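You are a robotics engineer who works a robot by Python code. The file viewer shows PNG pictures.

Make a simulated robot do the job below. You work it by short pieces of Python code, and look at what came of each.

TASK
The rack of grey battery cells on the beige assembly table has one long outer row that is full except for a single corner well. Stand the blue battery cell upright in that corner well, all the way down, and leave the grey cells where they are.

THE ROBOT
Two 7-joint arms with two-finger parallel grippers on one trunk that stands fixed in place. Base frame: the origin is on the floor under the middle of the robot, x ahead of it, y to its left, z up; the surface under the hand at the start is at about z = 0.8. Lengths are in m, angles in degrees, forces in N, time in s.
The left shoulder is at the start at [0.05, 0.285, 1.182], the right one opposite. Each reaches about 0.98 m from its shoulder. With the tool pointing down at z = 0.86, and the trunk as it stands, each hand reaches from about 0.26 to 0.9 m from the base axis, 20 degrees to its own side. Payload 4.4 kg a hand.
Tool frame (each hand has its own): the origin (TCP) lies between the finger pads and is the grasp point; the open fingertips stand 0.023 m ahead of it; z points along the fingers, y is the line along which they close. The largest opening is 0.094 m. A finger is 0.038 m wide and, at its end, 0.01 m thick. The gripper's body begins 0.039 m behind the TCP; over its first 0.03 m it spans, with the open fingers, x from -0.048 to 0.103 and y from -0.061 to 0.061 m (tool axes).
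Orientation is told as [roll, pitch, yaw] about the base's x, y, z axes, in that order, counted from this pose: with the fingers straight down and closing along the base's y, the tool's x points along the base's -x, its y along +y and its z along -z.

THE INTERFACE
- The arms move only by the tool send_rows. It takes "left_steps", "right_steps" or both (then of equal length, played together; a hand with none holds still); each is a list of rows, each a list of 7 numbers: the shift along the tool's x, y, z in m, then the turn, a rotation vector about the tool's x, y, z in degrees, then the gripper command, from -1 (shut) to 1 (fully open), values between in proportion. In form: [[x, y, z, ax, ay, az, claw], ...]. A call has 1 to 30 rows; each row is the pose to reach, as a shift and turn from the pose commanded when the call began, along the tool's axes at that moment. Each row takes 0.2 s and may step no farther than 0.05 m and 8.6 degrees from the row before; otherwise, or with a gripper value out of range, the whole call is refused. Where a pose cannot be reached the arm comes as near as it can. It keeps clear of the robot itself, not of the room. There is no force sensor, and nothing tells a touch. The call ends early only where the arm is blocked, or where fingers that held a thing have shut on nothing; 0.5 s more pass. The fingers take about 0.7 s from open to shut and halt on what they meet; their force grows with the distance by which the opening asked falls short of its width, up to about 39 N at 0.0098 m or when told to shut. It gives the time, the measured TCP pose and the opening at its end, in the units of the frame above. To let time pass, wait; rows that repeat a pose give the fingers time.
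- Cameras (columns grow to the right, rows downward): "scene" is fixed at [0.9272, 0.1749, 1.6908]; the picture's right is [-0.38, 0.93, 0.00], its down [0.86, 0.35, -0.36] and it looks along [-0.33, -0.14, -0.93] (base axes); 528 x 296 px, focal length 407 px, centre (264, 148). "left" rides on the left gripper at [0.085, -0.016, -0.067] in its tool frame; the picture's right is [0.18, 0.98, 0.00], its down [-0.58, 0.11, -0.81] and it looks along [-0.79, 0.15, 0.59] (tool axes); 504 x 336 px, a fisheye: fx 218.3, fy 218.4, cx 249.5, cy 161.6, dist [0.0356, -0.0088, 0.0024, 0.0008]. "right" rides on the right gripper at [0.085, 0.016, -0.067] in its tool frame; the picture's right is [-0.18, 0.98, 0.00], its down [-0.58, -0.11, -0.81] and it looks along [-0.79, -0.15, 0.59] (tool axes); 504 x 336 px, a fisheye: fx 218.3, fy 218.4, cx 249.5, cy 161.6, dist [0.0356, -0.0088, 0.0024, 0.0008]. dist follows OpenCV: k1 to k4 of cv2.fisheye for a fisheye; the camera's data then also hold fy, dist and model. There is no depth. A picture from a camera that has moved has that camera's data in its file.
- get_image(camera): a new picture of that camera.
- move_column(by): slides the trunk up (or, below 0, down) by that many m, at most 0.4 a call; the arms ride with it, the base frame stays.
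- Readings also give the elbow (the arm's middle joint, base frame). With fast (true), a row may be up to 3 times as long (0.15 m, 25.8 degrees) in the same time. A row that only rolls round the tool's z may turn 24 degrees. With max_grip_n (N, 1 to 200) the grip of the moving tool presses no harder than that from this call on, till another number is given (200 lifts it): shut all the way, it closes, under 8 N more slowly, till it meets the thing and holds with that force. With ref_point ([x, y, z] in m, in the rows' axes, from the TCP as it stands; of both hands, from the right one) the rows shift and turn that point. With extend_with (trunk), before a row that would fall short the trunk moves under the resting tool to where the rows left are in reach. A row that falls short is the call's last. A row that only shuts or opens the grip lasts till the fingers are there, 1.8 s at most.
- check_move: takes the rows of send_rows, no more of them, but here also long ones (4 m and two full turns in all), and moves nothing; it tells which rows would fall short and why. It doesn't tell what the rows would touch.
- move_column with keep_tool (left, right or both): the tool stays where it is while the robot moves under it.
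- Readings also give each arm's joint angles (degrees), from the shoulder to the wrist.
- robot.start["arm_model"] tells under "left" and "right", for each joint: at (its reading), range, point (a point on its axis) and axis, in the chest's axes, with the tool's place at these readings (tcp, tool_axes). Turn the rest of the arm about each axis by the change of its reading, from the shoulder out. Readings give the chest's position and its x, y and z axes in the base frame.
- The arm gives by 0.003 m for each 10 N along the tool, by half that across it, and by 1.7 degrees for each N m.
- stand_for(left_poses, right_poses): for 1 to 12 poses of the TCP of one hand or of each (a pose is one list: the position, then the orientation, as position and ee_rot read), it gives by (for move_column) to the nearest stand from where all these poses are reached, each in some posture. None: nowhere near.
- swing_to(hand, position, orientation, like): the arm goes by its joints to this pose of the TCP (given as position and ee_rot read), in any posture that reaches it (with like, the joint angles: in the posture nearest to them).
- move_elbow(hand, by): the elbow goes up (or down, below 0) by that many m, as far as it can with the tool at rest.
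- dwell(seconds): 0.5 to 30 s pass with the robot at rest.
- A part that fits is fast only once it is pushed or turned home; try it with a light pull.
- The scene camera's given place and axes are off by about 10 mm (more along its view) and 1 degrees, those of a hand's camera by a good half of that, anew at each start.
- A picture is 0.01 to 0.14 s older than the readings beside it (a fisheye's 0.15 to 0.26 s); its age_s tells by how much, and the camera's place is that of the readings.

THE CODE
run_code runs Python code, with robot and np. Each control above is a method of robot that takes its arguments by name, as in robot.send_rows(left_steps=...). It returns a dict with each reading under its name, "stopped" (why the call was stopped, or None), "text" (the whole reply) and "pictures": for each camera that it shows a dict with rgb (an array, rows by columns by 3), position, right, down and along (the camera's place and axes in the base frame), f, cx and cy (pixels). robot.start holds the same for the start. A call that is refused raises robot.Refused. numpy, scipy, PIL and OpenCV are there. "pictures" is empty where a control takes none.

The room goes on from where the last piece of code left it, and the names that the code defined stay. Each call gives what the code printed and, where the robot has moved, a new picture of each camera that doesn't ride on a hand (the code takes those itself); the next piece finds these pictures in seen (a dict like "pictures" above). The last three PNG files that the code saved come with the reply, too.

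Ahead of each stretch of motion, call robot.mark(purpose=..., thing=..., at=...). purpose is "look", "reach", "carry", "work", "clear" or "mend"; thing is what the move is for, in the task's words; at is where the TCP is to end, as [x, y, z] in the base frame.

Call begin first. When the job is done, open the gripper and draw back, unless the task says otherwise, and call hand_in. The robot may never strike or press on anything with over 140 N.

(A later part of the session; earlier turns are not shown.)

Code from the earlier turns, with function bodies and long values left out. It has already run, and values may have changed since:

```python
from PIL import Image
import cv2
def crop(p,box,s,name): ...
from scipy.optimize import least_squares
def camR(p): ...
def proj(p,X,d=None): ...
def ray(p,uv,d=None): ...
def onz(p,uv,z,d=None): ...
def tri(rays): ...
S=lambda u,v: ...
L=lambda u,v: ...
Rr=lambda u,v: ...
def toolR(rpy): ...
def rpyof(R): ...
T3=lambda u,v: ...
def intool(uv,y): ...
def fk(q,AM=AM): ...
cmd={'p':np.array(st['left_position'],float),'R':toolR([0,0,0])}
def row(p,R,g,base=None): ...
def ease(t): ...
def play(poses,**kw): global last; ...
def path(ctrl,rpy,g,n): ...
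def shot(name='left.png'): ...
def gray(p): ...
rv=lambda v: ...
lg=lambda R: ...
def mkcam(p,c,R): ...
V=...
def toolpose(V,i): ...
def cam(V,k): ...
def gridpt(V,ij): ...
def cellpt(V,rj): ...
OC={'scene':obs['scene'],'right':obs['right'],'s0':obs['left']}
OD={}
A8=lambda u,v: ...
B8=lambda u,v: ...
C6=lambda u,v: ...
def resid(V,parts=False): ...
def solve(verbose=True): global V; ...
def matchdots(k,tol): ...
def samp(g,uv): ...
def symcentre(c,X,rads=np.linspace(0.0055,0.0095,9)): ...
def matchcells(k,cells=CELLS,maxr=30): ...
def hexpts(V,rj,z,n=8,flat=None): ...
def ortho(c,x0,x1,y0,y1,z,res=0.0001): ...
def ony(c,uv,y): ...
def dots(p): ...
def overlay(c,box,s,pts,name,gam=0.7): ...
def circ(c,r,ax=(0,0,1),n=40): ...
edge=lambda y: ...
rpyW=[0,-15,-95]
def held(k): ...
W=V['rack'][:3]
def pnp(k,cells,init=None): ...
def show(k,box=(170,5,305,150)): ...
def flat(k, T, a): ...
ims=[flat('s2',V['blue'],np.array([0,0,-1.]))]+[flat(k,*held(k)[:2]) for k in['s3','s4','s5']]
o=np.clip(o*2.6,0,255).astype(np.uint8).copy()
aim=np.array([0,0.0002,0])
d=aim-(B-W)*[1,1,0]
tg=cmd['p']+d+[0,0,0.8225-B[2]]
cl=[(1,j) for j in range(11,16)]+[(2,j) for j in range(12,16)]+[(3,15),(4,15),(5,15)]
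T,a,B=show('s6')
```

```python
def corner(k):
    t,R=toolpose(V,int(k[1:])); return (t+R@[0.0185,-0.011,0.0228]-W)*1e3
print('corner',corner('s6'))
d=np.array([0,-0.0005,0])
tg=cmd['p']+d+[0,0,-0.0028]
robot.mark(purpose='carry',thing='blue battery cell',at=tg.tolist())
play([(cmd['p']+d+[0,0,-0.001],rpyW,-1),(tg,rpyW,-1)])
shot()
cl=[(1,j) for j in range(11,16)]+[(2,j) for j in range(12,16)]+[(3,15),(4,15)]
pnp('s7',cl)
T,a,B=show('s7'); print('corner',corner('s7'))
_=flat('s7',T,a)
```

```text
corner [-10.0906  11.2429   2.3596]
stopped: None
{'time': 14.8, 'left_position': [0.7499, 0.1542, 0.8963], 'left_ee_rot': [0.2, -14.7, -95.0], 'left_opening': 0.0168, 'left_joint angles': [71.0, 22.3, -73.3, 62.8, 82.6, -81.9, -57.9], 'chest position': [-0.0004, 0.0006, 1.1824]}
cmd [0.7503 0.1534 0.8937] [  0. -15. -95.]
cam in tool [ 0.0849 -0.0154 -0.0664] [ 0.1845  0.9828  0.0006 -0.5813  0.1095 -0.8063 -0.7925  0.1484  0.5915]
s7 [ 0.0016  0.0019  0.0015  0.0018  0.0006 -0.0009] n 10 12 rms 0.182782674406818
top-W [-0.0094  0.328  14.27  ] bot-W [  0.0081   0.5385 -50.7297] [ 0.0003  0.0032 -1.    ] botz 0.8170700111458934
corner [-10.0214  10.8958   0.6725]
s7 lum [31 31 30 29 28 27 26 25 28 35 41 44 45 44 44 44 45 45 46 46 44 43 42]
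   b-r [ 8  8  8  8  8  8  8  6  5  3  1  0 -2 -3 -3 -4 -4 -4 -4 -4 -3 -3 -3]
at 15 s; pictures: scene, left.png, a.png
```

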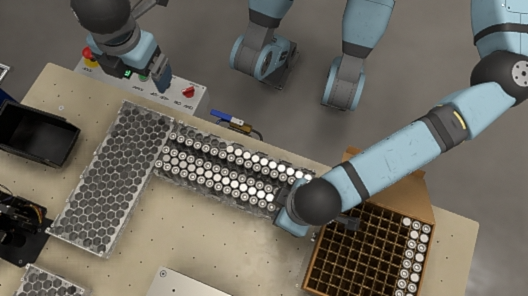

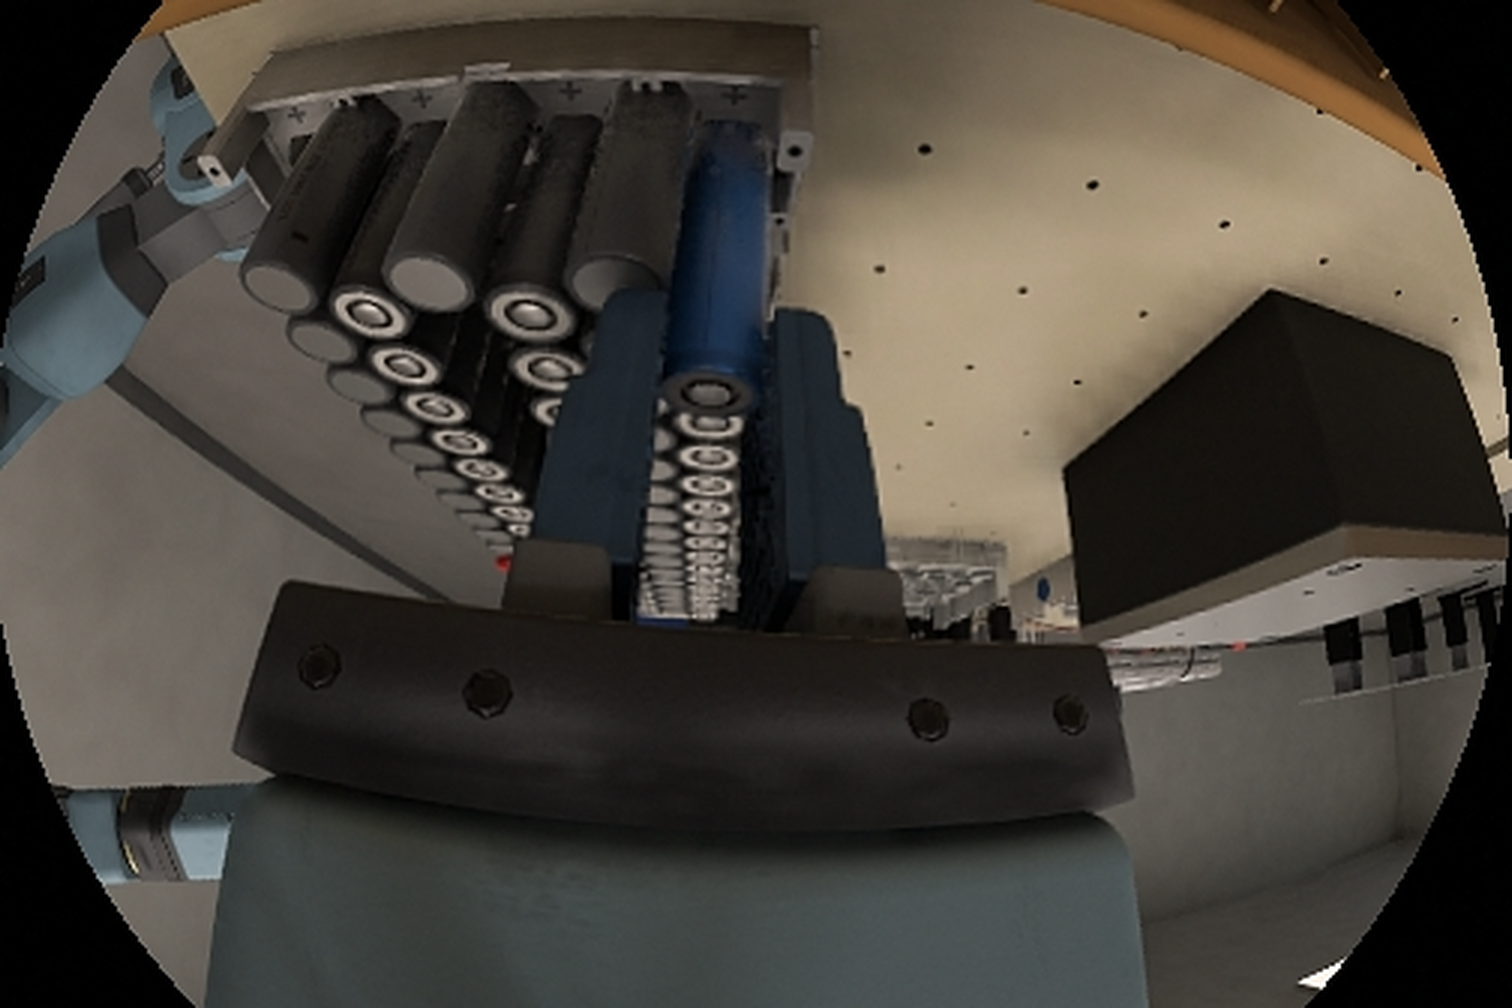

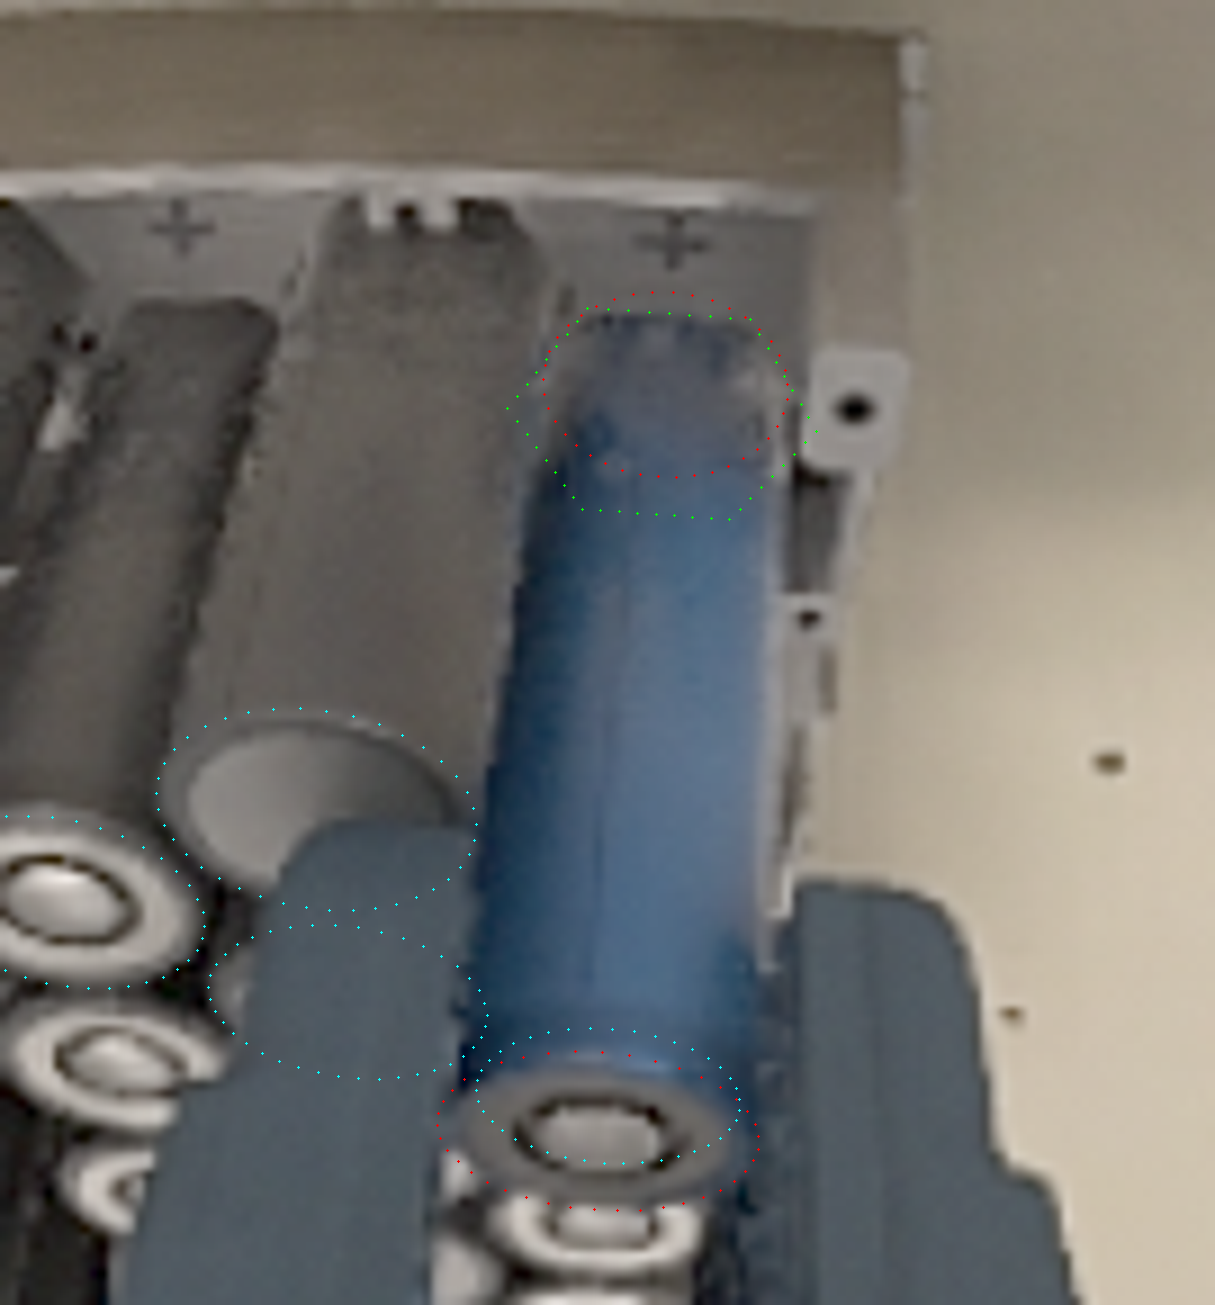

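```python
tg=cmd['p']+[0,0,0.0008]
robot.mark(purpose='carry',thing='blue battery cell',at=tg.tolist())
play([(tg,rpyW,-0.5),(tg,rpyW,-0.5)])
shot()
pnp('s8',cl)
print('corner',corner('s8'))
def showseat(k,box=(170,5,305,150)):
    overlay(cam(V,k),box,9,[(circ(W,0.0091),(255,0,0)),(circ(W,0.0045),(255,0,0)),(hexpts(V,(6,15),0.820),(0,255,0))]+[(circ(cellpt(V,q)[0],0.0091),(0,255,255)) for q in[(5,15),(5,14),(6,14),(4,15)]],'a.png',0.55)
showseat('s8')
```

```text
stopped: None
{'time': 15.8, 'left_position': [0.7498, 0.1543, 0.8961], 'left_ee_rot': [-0.3, -15.0, -95.0], 'left_opening': 0.0241, 'left_joint angles': [71.0, 22.1, -73.2, 62.4, 82.9, -82.3, -58.1], 'chest position': [-0.0006, 0.0005, 1.1824]}
cmd [0.7503 0.1534 0.8945] [  0. -15. -95.]
cam in tool [ 0.0835 -0.016  -0.0675] [ 0.1857  0.9826 -0.0016 -0.5824  0.1088 -0.8056 -0.7914  0.1505  0.5925]
s8 [ 0.0008  0.0019  0.0006  0.0015  0.0051 -0.0011] n 10 15 rms 0.18884934989630886
corner [-10.8928  10.8831   0.5372]
at 16 s; pictures: scene, left.png, a.png
```

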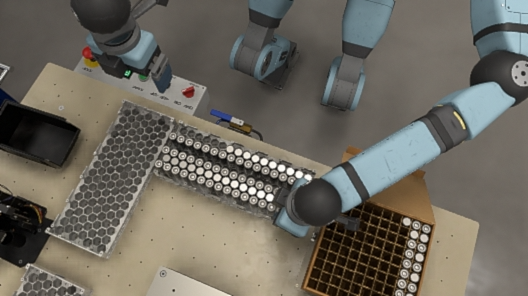

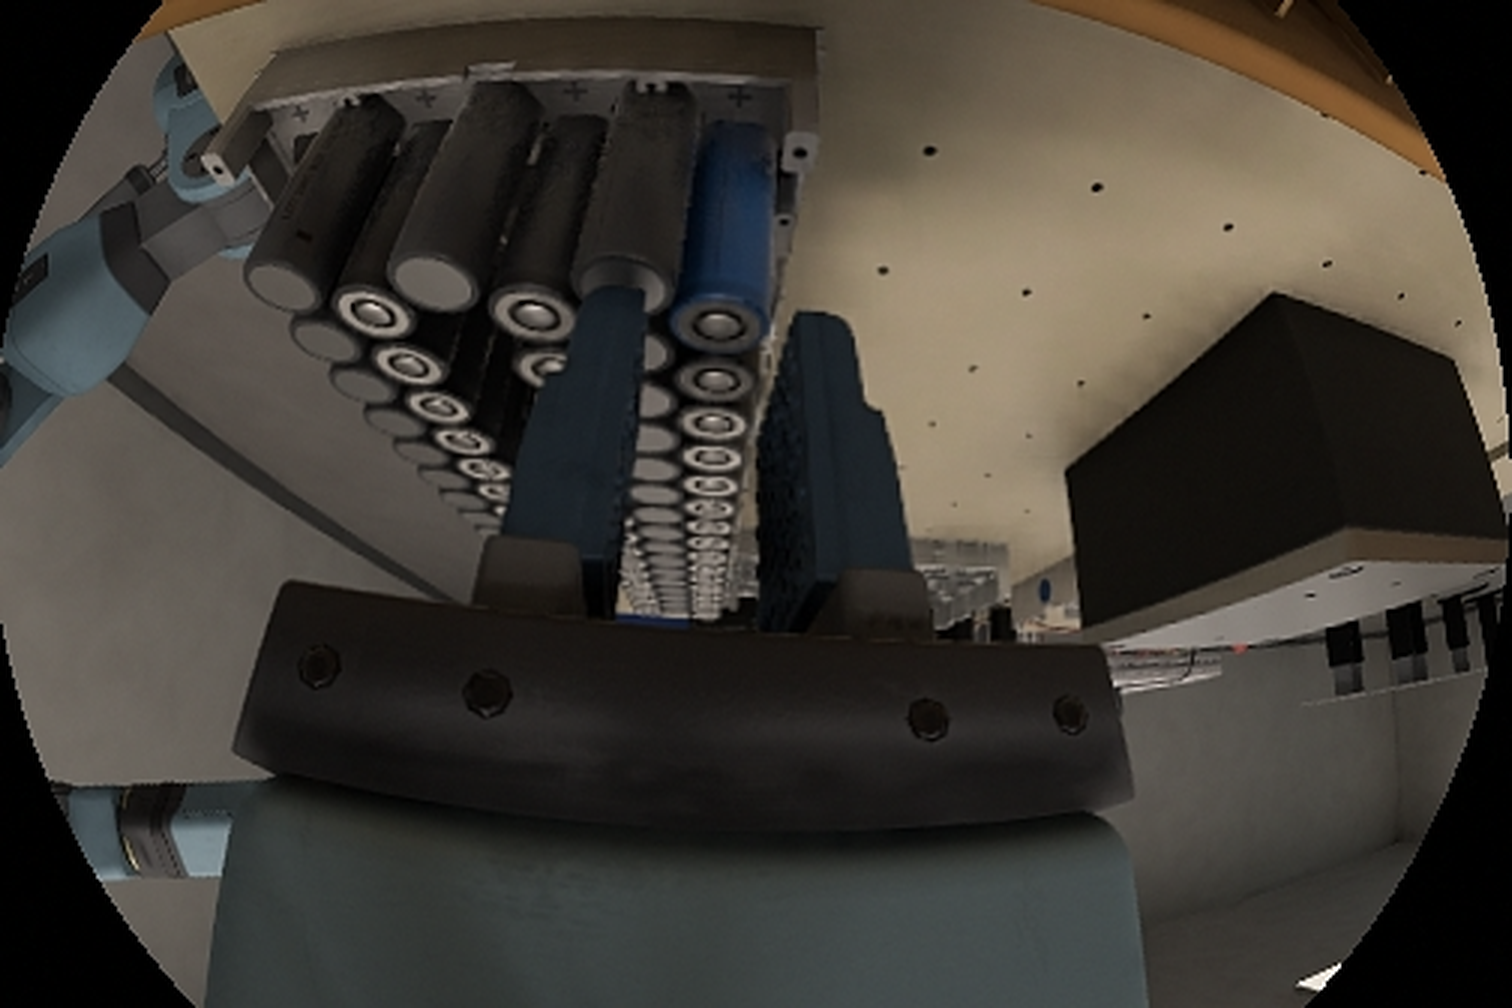

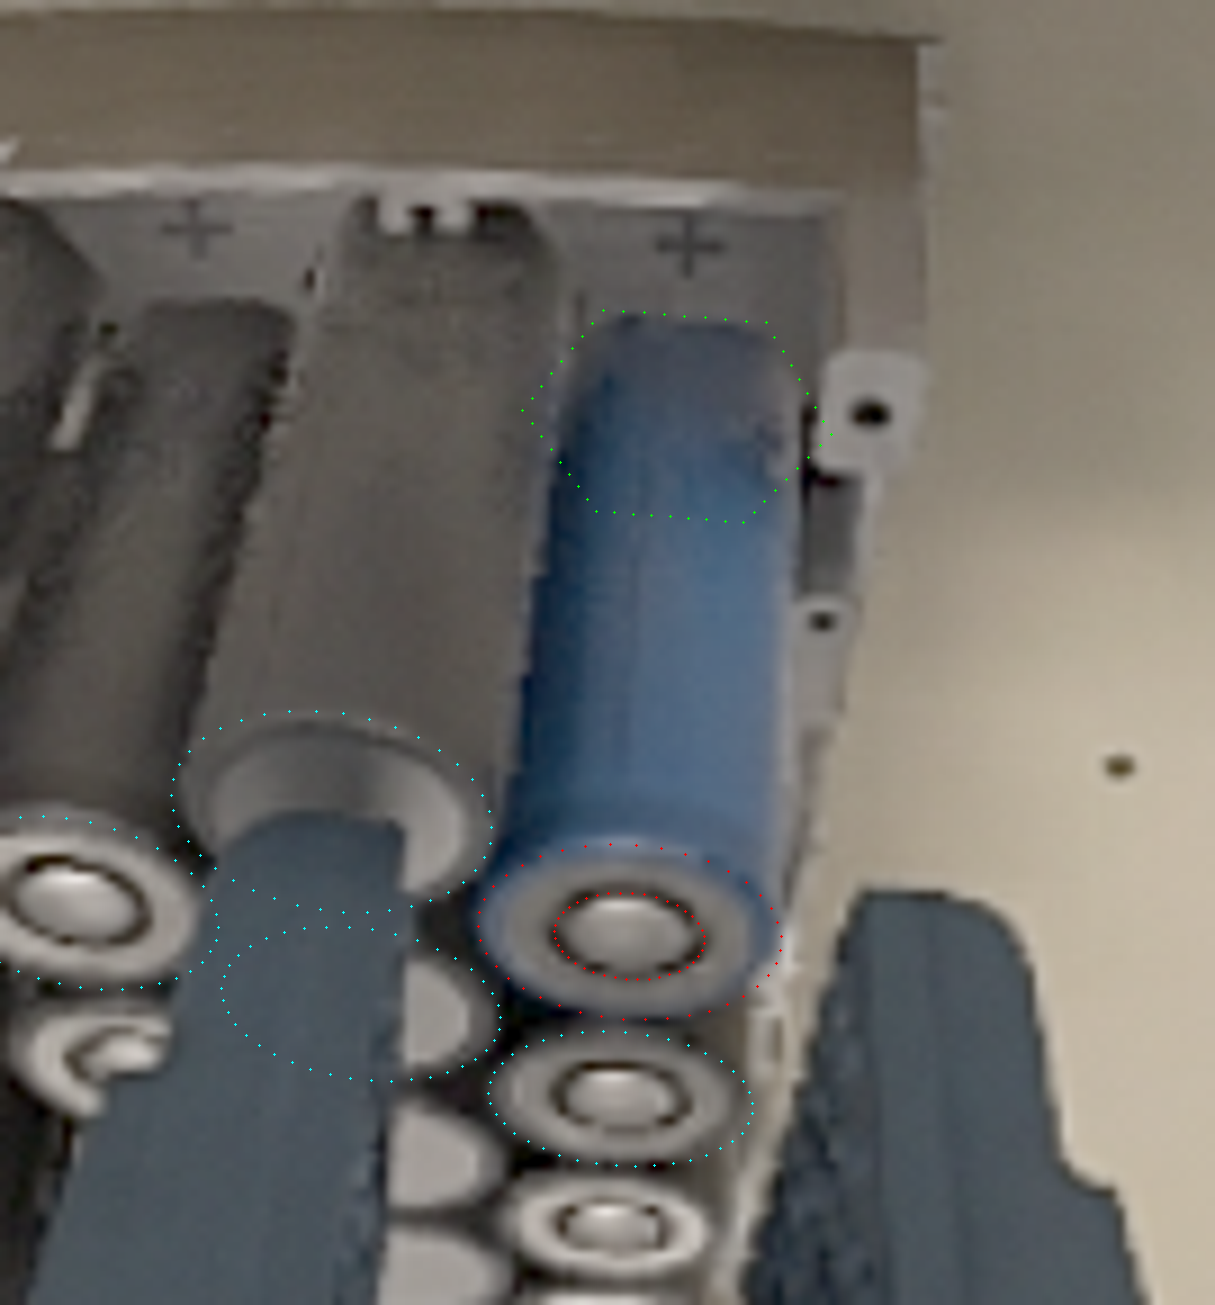

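```python
pr=robot.get_image(camera='right')['pictures']['right']
cr=cam(V,'right'); cr['rgb']=pr['rgb']
c8=cam(V,'s8')
for nm,c in [('left',c8),('right',cr)]:
    for q in [(6,15),(6,14),(6,13),(6,12),(4,15)]:
        X=cellpt(V,q)[0]; Y,e=symcentre(c,X,np.linspace(0.004,0.008,9)); print(nm,q,(Y-X)*1e3,round(e,1))
overlay(cr,(420,45,480,95),20,[(circ(W,0.0091),(255,0,0))]+[(circ(cellpt(V,q)[0],0.0091),(0,255,255)) for q in[(6,14),(6,13)]],'a.png')
```

```text
left (6, 15) [-0.205   0.3635  0.    ] 6.7
left (6, 14) [-0.1233  0.4856  0.    ] 17.8
left (6, 13) [-0.1366  0.4272  0.    ] 16.3
left (6, 12) [-0.1373  0.5505  0.    ] 15.3
left (4, 15) [0.1721 0.3874 0.    ] 17.1
right (6, 15) [-0.1771 -0.0761  0.    ] 4.9
right (6, 14) [-0.0657 -3.0229  0.    ] 9.8
right (6, 13) [ 0.198  -0.2025  0.    ] 9.4
right (6, 12) [ 0.4511 -0.2747  0.    ] 22.5
right (4, 15) [-1.9812  0.7279  0.    ] 14.8
at 16 s; pictures: a.png
```

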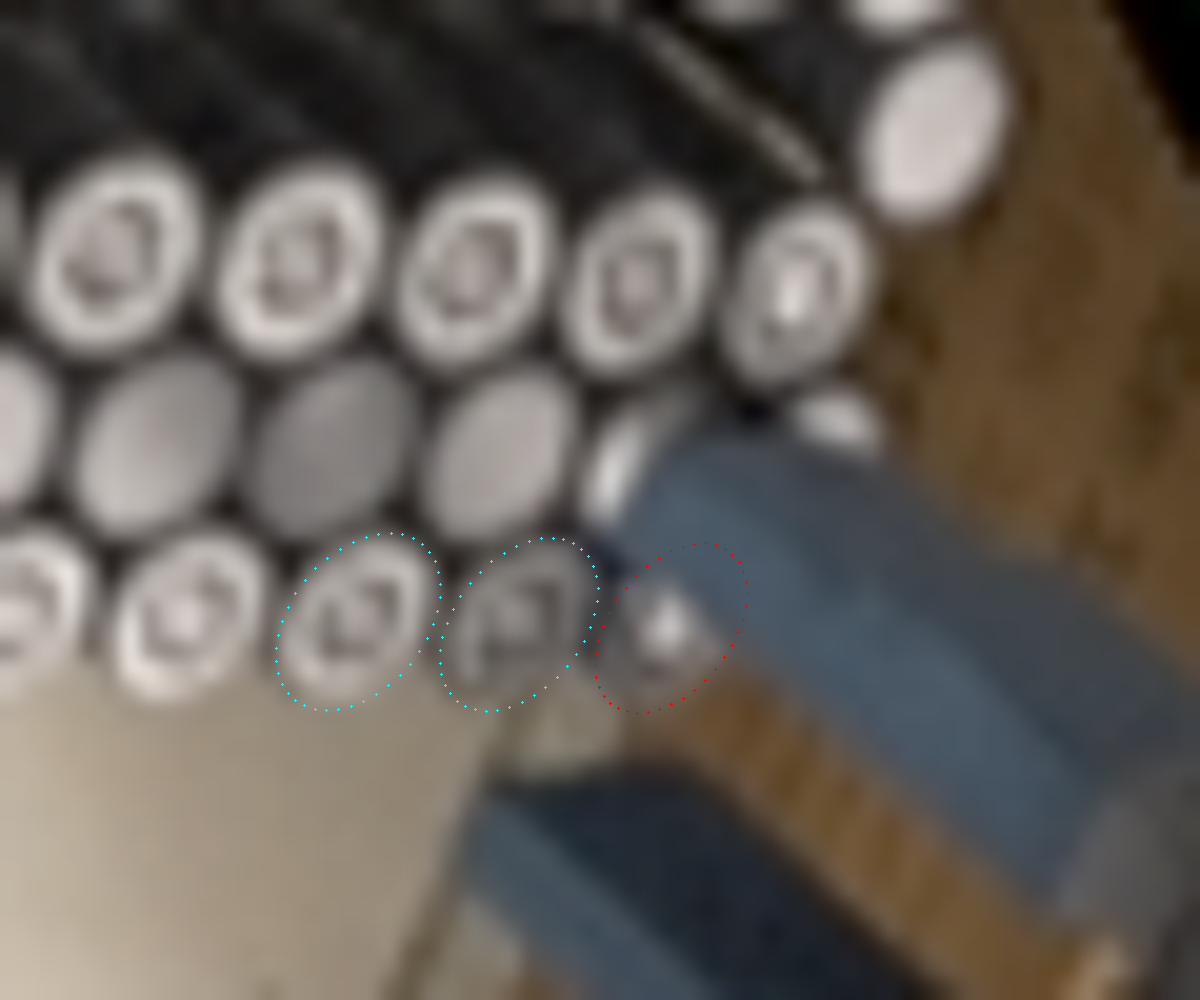

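```python
tg=cmd['p']+[-0.03,0.10,0.13]
robot.mark(purpose='clear',thing='blue battery cell',at=tg.tolist())
ps=path([cmd['p']+[0,0,0.08],tg],rpyW,1,9)
ps[0]=(ps[0][0],ps[0][1],-0.5)
play(ps)
shot()
ps_=robot.get_image(camera='scene')['pictures']['scene']; pr=robot.get_image(camera='right')['pictures']['right']
cs=cam(V,'scene'); cs['rgb']=ps_['rgb']; cr=cam(V,'right'); cr['rgb']=pr['rgb']
for q in [(6,15),(6,14),(6,13),(5,15),(5,14),(4,15),(6,0)]:
    X=cellpt(V,q)[0]; Z,_=tri([ray(c,proj(c,symcentre(c,X,np.linspace(0.003,0.008,9))[0])[0]) for c in(cs,cr)]); print(q,(Z-X)*1e3)
crop(ps_,(140,105,330,260),7,'a.png')
crop(pr,(380,0,504,110),10,'b.png')
```

```text
stopped: None
{'time': 18.1, 'left_position': [0.7198, 0.2541, 1.0268], 'left_ee_rot': [0.2, -15.1, -94.8], 'left_opening': 0.0916, 'left_joint angles': [77.1, 35.7, -68.1, 75.6, 88.8, -92.6, -56.8], 'chest position': [0.0003, 0.0008, 1.1821]}
cmd [0.7203 0.2534 1.0245] [  0. -15. -95.]
cam in tool [ 0.0856 -0.0169 -0.0664] [ 0.183   0.9831  0.0011 -0.5804  0.109  -0.807  -0.7935  0.1471  0.5906]
(6, 15) [-0.023  -0.0619 -0.3645]
(6, 14) [ 0.0113  0.084  -0.1218]
(6, 13) [0.112  0.0037 0.2865]
(5, 15) [ 0.0508 -0.133   0.1918]
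(5, 14) [-0.057  -0.0307  0.1595]
(4, 15) [-0.037   0.0224 -0.2444]
(6, 0) [1.3696 0.4649 4.0535]
at 18 s; pictures: scene, left.png, a.png, b.png
```

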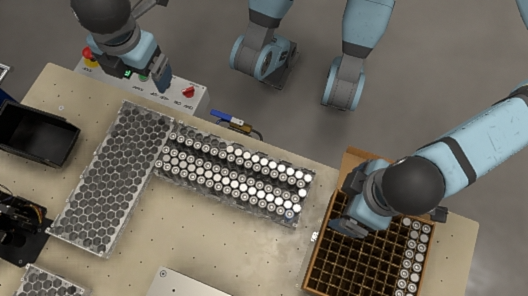

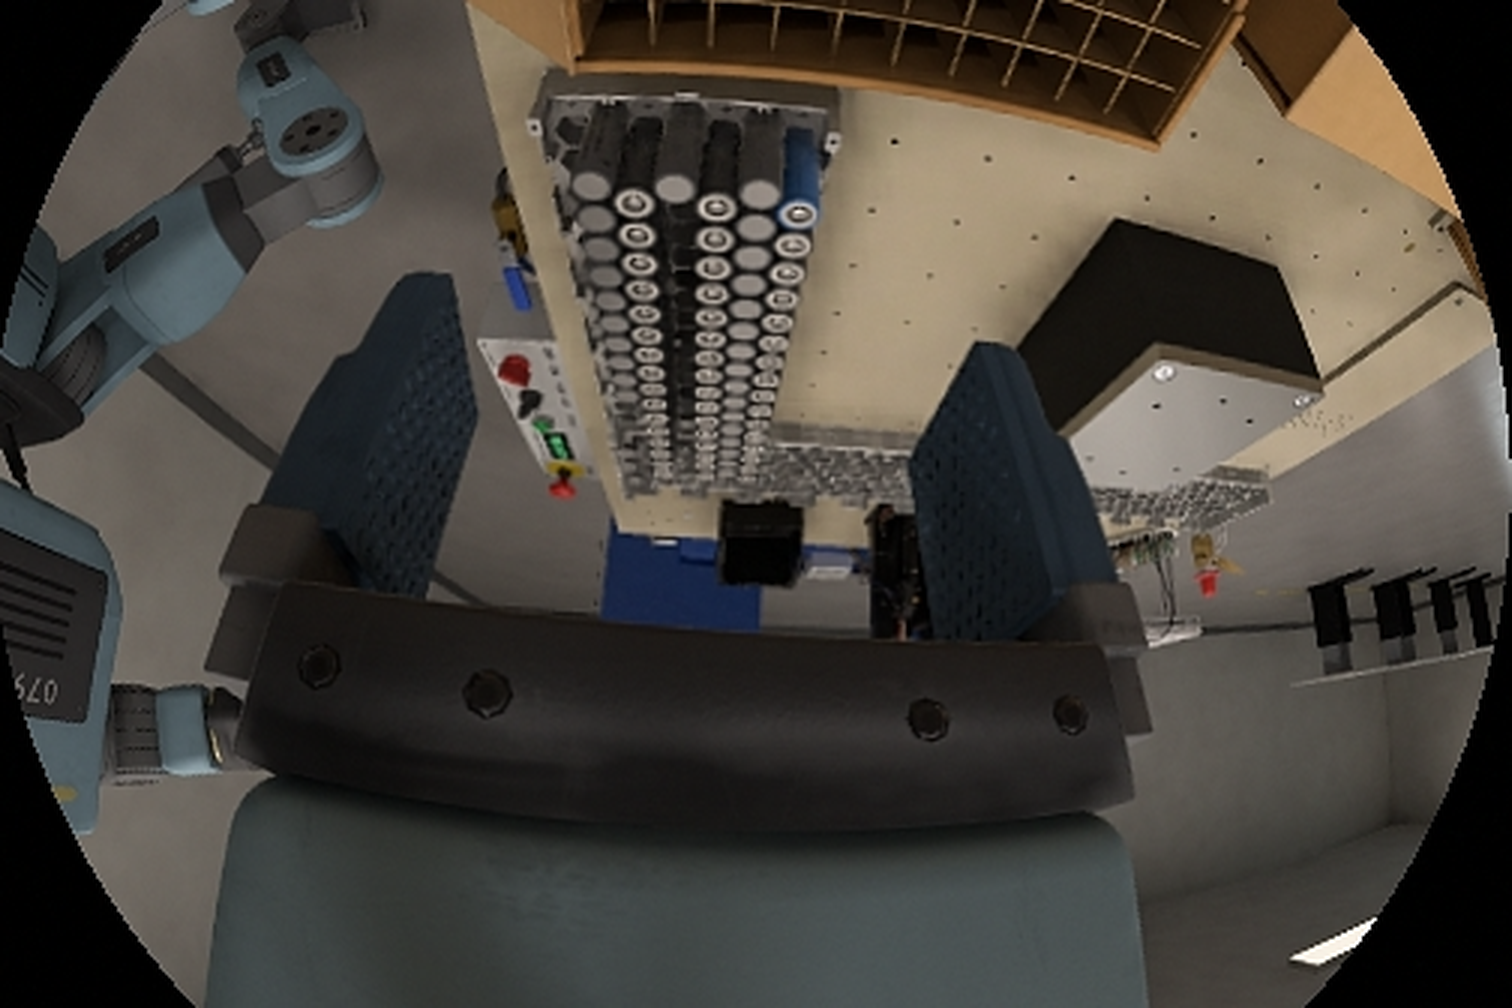

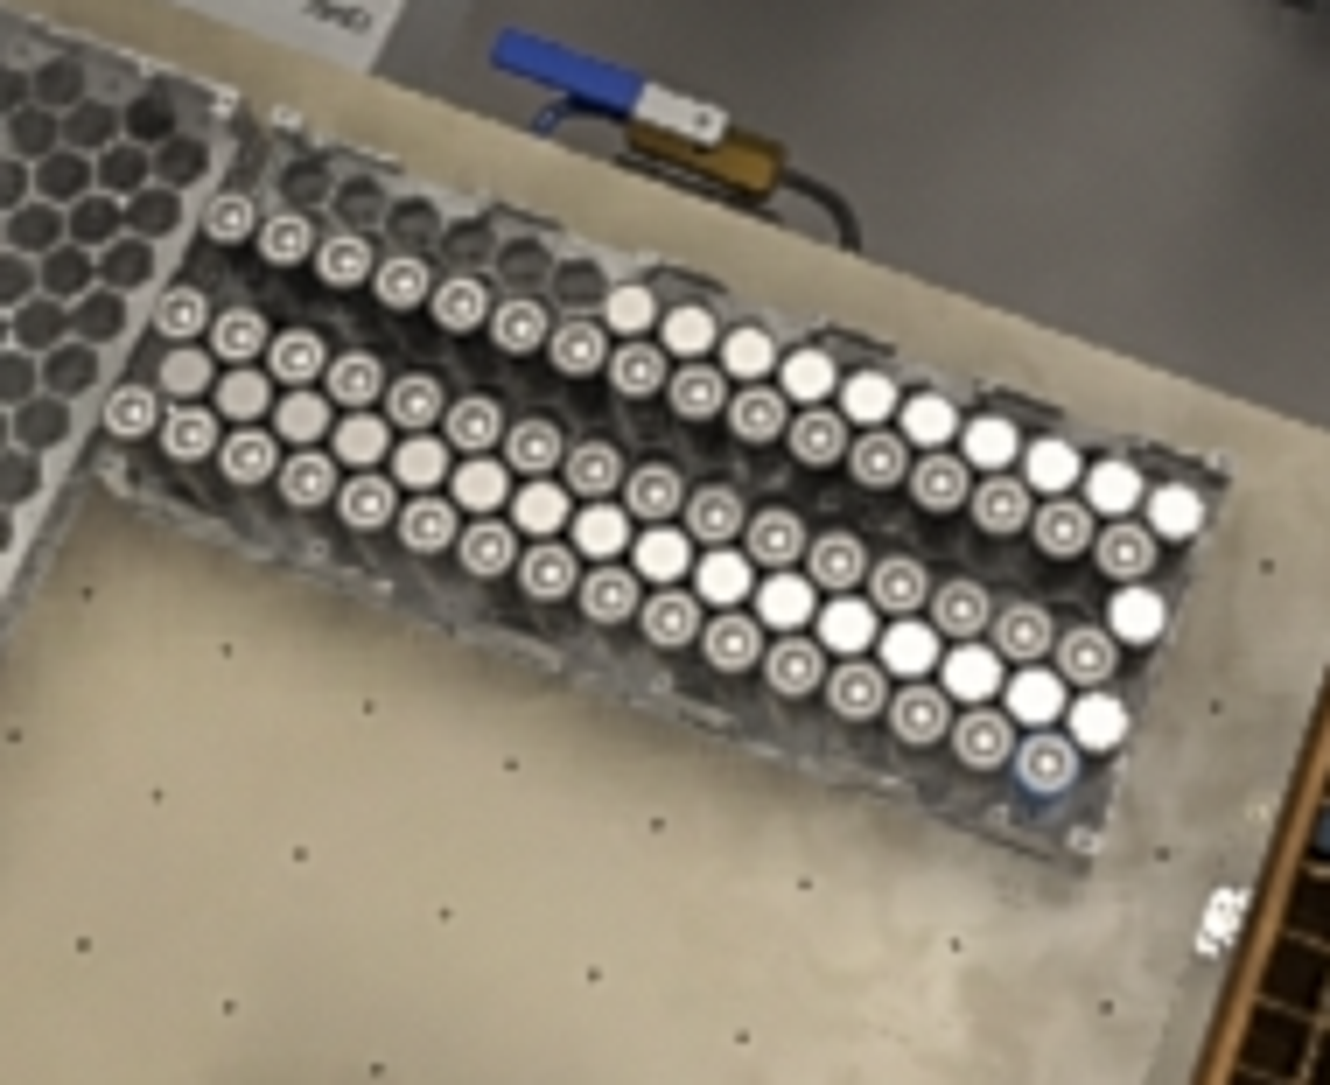

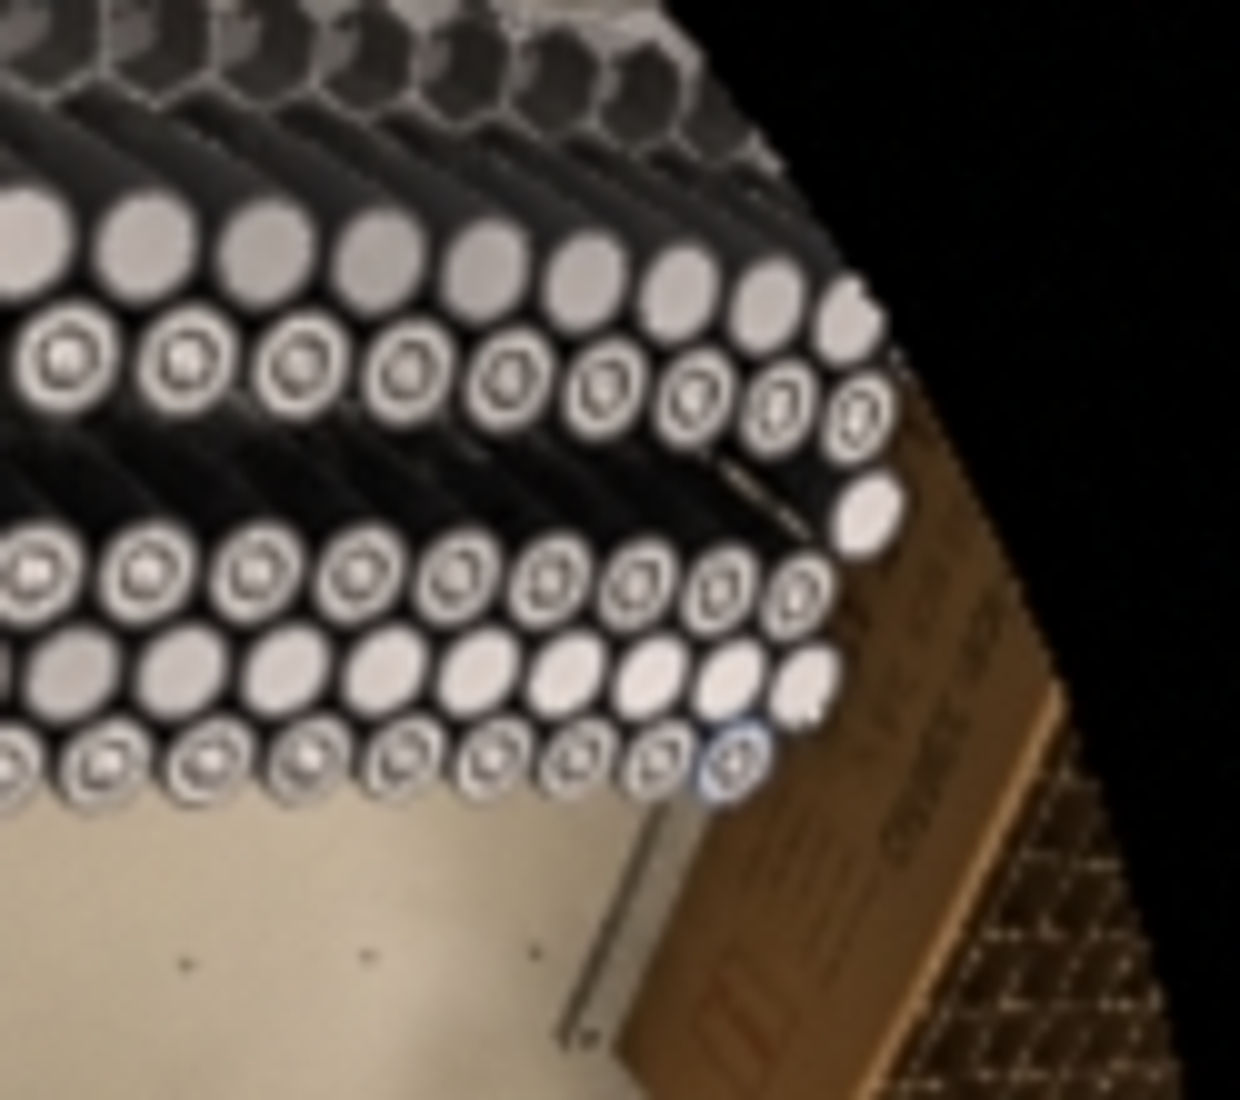

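Request:
hand_in()

```text
Handed in.
```

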